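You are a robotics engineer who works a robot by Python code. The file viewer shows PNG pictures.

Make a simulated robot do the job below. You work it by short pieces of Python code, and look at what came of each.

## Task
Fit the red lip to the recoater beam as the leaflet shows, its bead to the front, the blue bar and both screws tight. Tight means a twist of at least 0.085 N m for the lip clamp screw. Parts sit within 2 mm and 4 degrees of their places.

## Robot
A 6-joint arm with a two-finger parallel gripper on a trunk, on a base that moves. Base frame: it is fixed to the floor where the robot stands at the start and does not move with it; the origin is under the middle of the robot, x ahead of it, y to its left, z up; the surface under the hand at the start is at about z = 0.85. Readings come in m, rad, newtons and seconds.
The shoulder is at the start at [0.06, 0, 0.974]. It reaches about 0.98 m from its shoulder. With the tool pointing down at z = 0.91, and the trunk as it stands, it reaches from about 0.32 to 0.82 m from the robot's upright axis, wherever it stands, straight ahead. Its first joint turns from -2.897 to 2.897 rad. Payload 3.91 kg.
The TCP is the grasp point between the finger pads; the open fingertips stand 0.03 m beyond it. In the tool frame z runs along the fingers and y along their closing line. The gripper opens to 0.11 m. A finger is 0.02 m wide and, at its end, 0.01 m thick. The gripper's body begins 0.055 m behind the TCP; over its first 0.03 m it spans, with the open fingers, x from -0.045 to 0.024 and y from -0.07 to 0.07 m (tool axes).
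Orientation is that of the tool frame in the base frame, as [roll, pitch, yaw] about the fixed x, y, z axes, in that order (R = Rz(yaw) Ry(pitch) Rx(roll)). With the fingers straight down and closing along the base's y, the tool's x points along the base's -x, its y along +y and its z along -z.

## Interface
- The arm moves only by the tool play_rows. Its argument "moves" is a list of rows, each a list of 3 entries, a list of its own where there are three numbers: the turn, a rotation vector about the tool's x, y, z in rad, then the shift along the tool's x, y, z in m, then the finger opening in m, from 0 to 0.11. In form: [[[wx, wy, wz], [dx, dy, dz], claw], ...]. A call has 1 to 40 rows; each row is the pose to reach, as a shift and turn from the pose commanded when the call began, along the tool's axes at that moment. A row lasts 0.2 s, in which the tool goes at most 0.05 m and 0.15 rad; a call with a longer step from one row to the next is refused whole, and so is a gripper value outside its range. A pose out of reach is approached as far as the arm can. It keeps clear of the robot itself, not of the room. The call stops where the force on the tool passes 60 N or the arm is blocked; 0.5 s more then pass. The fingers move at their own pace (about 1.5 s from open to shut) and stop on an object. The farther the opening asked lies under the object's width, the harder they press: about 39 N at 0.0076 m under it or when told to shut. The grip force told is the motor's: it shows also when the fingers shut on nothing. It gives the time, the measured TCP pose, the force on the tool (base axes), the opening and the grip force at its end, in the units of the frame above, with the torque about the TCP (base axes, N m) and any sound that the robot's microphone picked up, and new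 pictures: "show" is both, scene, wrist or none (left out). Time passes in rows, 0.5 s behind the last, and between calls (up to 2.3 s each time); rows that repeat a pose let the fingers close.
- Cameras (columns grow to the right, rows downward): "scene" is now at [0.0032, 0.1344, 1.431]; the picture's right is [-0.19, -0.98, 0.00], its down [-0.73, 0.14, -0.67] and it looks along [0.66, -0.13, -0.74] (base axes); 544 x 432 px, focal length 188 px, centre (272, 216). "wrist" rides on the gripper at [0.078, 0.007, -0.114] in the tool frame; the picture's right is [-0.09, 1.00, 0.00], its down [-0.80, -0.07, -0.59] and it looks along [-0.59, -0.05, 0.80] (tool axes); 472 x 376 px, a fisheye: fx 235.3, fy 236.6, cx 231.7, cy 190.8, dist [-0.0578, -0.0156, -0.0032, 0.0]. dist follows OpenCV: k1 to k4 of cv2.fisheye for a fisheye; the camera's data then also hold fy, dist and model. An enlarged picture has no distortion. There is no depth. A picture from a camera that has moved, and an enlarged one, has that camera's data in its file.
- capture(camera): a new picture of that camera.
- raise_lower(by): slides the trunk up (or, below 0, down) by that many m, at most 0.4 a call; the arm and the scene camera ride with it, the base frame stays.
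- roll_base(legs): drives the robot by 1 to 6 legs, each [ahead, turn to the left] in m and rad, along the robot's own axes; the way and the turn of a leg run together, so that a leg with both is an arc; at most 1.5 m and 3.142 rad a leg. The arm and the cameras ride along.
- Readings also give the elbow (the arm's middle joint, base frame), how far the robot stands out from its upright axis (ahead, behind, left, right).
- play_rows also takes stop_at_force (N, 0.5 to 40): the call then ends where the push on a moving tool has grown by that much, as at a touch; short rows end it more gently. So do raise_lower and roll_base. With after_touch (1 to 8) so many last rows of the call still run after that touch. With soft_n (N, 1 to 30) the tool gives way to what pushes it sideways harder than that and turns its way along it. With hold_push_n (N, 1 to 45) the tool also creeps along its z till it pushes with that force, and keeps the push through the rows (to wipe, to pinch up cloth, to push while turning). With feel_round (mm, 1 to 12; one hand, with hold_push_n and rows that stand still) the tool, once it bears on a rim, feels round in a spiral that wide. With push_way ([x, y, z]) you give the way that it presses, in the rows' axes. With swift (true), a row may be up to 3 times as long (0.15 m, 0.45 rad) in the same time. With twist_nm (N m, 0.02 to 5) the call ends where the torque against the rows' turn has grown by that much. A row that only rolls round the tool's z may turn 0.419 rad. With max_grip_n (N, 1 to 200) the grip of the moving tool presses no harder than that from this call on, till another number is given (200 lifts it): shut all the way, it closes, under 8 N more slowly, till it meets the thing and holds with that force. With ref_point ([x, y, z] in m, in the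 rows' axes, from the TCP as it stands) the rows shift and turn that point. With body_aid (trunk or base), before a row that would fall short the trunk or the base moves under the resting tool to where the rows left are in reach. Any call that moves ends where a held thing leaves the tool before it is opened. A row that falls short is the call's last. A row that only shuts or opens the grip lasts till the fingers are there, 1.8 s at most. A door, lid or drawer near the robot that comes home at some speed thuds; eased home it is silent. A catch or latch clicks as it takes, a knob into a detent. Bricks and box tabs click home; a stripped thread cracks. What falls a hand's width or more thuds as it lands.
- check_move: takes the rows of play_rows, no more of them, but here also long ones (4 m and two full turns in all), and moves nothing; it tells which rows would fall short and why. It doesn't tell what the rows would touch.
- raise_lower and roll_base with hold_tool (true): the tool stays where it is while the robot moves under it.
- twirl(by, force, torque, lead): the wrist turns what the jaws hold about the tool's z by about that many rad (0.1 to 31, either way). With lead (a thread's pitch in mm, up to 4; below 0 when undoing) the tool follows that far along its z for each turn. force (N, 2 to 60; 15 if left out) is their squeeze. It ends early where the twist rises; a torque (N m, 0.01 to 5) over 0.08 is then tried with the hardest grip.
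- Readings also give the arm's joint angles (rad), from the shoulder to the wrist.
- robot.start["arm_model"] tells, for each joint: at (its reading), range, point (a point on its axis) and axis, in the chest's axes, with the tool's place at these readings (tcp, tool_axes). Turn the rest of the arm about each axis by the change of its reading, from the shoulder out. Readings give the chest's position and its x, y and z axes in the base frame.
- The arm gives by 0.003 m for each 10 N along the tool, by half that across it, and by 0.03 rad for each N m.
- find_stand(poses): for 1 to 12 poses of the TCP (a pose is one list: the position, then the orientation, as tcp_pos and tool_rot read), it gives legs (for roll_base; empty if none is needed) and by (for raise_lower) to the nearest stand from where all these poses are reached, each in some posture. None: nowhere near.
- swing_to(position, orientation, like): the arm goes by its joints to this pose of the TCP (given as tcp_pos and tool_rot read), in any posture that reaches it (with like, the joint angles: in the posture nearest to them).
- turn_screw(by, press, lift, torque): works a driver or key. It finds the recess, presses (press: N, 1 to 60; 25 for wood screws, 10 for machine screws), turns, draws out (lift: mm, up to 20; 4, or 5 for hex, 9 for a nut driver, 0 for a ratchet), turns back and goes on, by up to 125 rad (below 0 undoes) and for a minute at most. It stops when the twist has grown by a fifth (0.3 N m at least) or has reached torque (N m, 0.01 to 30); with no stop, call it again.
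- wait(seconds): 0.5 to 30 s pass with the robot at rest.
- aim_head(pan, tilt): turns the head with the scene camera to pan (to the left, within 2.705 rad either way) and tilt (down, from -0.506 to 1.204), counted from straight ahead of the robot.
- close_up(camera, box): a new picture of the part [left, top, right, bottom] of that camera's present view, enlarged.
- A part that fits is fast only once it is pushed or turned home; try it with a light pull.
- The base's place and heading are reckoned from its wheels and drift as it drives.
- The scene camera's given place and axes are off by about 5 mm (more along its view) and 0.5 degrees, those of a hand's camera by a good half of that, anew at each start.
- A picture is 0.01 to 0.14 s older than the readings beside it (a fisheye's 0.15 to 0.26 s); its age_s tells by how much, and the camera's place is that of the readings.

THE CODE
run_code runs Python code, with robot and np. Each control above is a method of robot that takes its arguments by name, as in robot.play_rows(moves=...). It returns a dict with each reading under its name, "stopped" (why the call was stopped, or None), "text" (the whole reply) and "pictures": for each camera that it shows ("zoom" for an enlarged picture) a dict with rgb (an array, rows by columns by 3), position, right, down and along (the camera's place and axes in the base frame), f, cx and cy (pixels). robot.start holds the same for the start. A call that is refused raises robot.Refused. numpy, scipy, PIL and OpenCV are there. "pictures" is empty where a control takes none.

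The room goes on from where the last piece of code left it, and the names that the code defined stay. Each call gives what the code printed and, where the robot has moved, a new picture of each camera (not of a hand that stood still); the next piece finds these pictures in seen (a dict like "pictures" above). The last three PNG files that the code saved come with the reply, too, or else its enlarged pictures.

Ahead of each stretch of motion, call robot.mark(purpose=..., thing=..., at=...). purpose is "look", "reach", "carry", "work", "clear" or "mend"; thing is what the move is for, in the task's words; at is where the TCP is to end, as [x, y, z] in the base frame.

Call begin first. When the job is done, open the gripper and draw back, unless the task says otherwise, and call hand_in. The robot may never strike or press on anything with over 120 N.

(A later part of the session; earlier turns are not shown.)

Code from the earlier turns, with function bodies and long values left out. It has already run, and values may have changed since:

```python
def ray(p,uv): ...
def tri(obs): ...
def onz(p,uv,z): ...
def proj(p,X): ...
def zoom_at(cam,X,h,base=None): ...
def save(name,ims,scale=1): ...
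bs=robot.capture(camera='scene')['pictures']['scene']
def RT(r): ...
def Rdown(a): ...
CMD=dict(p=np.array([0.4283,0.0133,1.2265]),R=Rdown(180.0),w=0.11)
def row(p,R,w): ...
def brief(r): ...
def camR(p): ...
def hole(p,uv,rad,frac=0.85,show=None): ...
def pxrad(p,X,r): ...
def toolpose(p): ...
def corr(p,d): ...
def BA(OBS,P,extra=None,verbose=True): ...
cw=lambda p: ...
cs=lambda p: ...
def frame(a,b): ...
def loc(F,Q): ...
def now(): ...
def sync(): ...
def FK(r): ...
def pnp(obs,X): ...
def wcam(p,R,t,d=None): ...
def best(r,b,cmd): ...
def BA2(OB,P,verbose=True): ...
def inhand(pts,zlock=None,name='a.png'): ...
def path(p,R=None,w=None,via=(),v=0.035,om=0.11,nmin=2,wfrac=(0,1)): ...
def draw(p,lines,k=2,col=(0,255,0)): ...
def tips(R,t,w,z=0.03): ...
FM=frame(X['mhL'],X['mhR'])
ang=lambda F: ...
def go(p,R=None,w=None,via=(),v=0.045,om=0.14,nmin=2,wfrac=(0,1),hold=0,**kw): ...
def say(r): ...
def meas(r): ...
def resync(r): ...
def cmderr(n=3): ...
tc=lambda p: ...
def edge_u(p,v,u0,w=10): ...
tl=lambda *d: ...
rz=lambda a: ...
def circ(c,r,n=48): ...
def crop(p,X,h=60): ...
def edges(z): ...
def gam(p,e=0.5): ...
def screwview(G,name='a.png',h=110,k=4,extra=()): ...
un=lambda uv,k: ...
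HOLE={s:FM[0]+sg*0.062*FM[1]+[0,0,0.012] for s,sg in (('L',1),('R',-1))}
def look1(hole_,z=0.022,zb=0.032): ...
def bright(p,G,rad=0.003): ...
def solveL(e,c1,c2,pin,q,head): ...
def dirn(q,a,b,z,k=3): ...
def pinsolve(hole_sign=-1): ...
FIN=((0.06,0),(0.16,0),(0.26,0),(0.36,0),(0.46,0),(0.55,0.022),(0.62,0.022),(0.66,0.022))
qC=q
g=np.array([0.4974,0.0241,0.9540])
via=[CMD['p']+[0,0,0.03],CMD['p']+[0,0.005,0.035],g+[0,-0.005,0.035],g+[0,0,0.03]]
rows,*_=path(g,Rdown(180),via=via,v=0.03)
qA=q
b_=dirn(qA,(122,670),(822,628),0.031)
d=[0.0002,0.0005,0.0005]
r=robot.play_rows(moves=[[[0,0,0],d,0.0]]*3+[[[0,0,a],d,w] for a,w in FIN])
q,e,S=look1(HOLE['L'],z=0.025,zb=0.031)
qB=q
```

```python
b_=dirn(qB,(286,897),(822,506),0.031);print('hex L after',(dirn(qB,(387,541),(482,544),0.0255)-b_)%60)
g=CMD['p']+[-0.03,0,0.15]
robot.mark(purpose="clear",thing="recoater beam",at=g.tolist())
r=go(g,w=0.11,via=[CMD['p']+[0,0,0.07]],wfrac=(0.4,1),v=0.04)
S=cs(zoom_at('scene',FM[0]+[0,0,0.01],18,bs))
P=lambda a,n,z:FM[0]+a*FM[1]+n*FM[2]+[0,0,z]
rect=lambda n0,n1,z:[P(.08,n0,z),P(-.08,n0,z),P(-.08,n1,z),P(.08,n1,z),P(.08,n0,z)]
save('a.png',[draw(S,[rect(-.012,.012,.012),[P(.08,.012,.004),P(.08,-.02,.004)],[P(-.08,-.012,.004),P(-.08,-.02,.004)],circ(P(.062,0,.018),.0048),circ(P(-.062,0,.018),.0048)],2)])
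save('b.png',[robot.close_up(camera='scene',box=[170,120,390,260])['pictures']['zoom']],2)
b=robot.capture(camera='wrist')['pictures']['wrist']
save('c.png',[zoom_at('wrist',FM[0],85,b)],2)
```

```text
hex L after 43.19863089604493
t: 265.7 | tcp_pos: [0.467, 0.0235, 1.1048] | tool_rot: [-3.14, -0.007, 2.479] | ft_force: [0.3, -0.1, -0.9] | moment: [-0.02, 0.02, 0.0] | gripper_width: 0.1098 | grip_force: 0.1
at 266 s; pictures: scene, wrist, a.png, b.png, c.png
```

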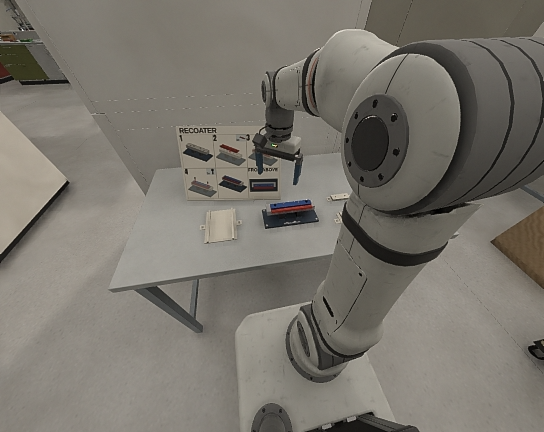

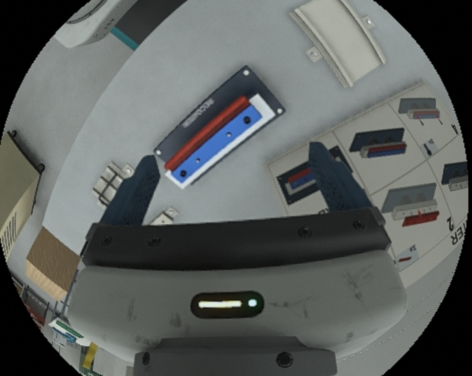

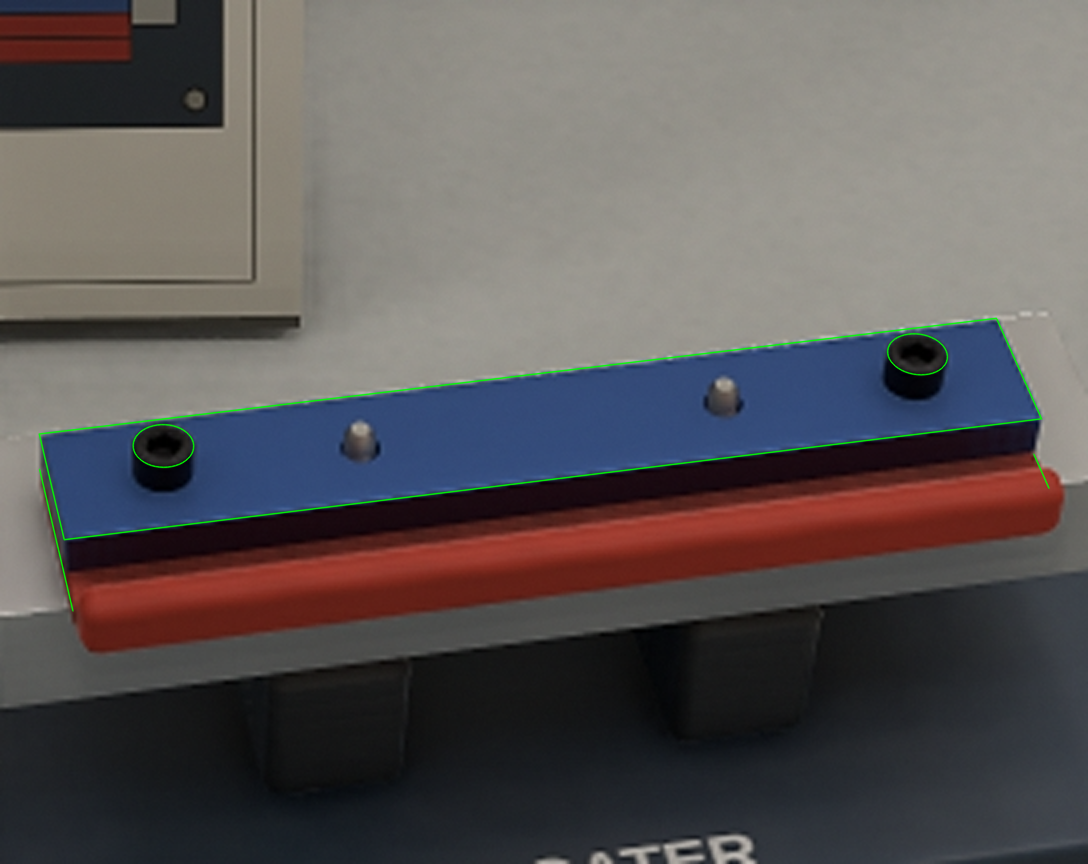

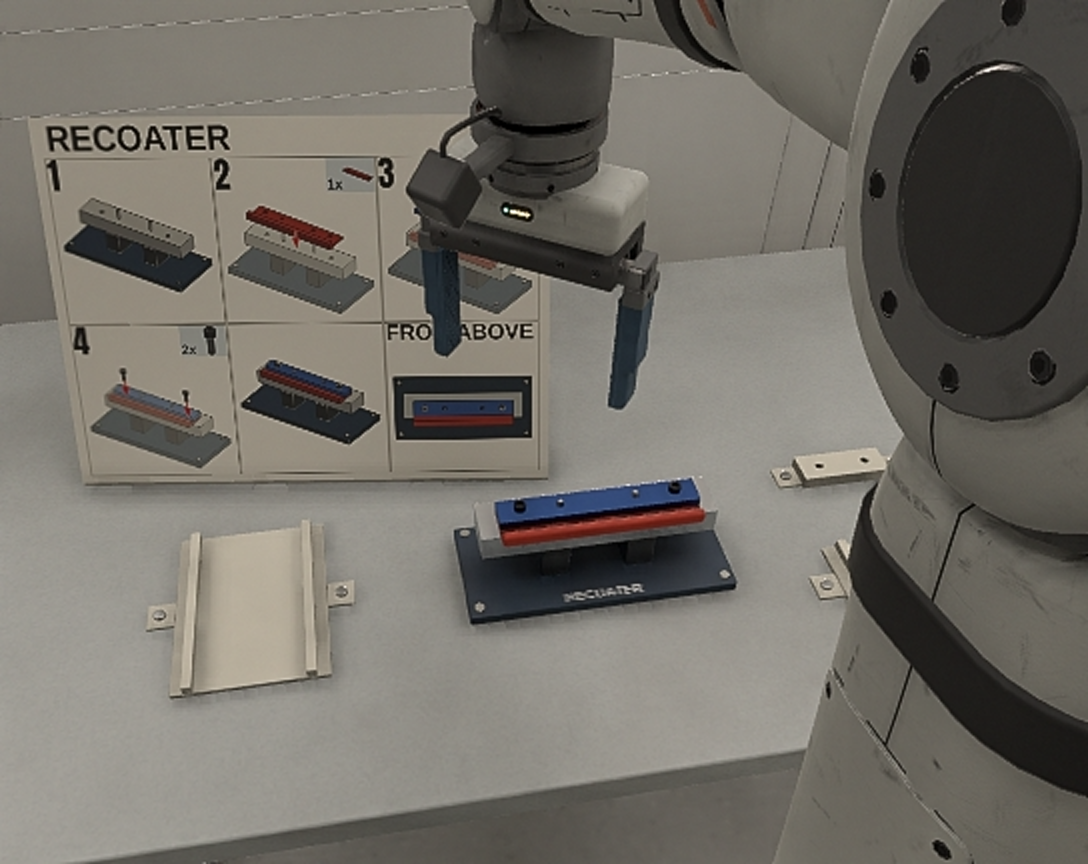

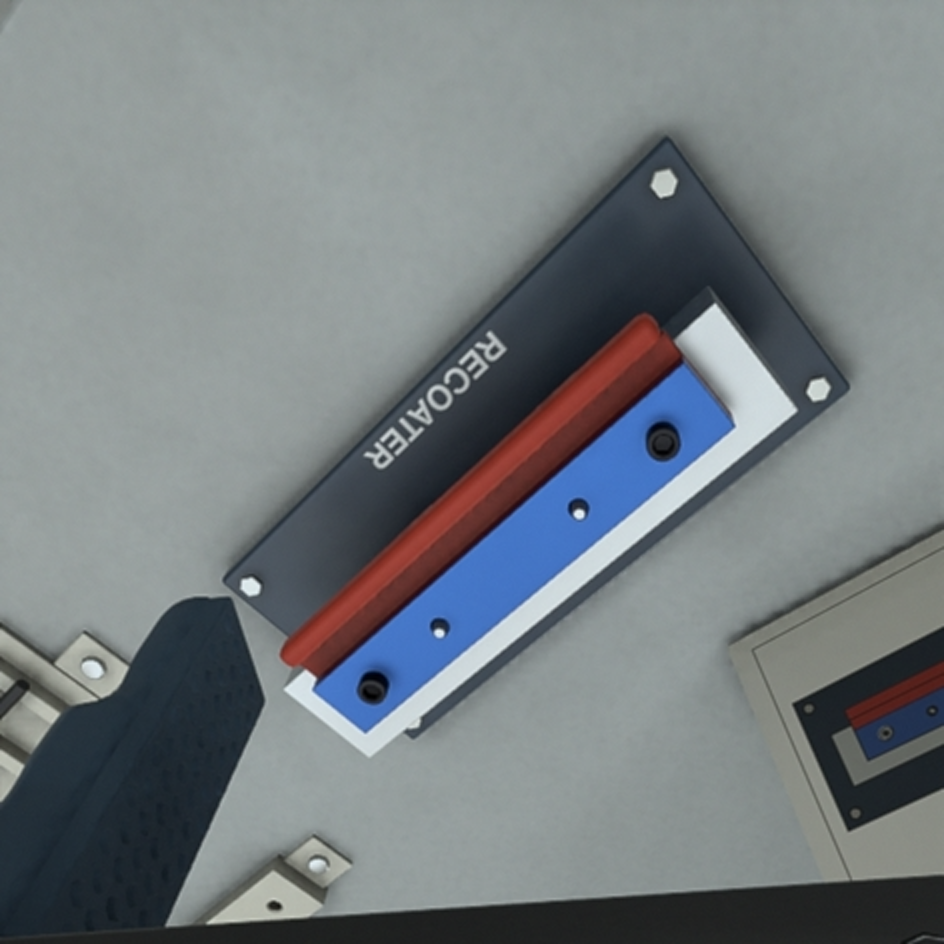

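Request:
hand_in()

```text
Handed in.
```

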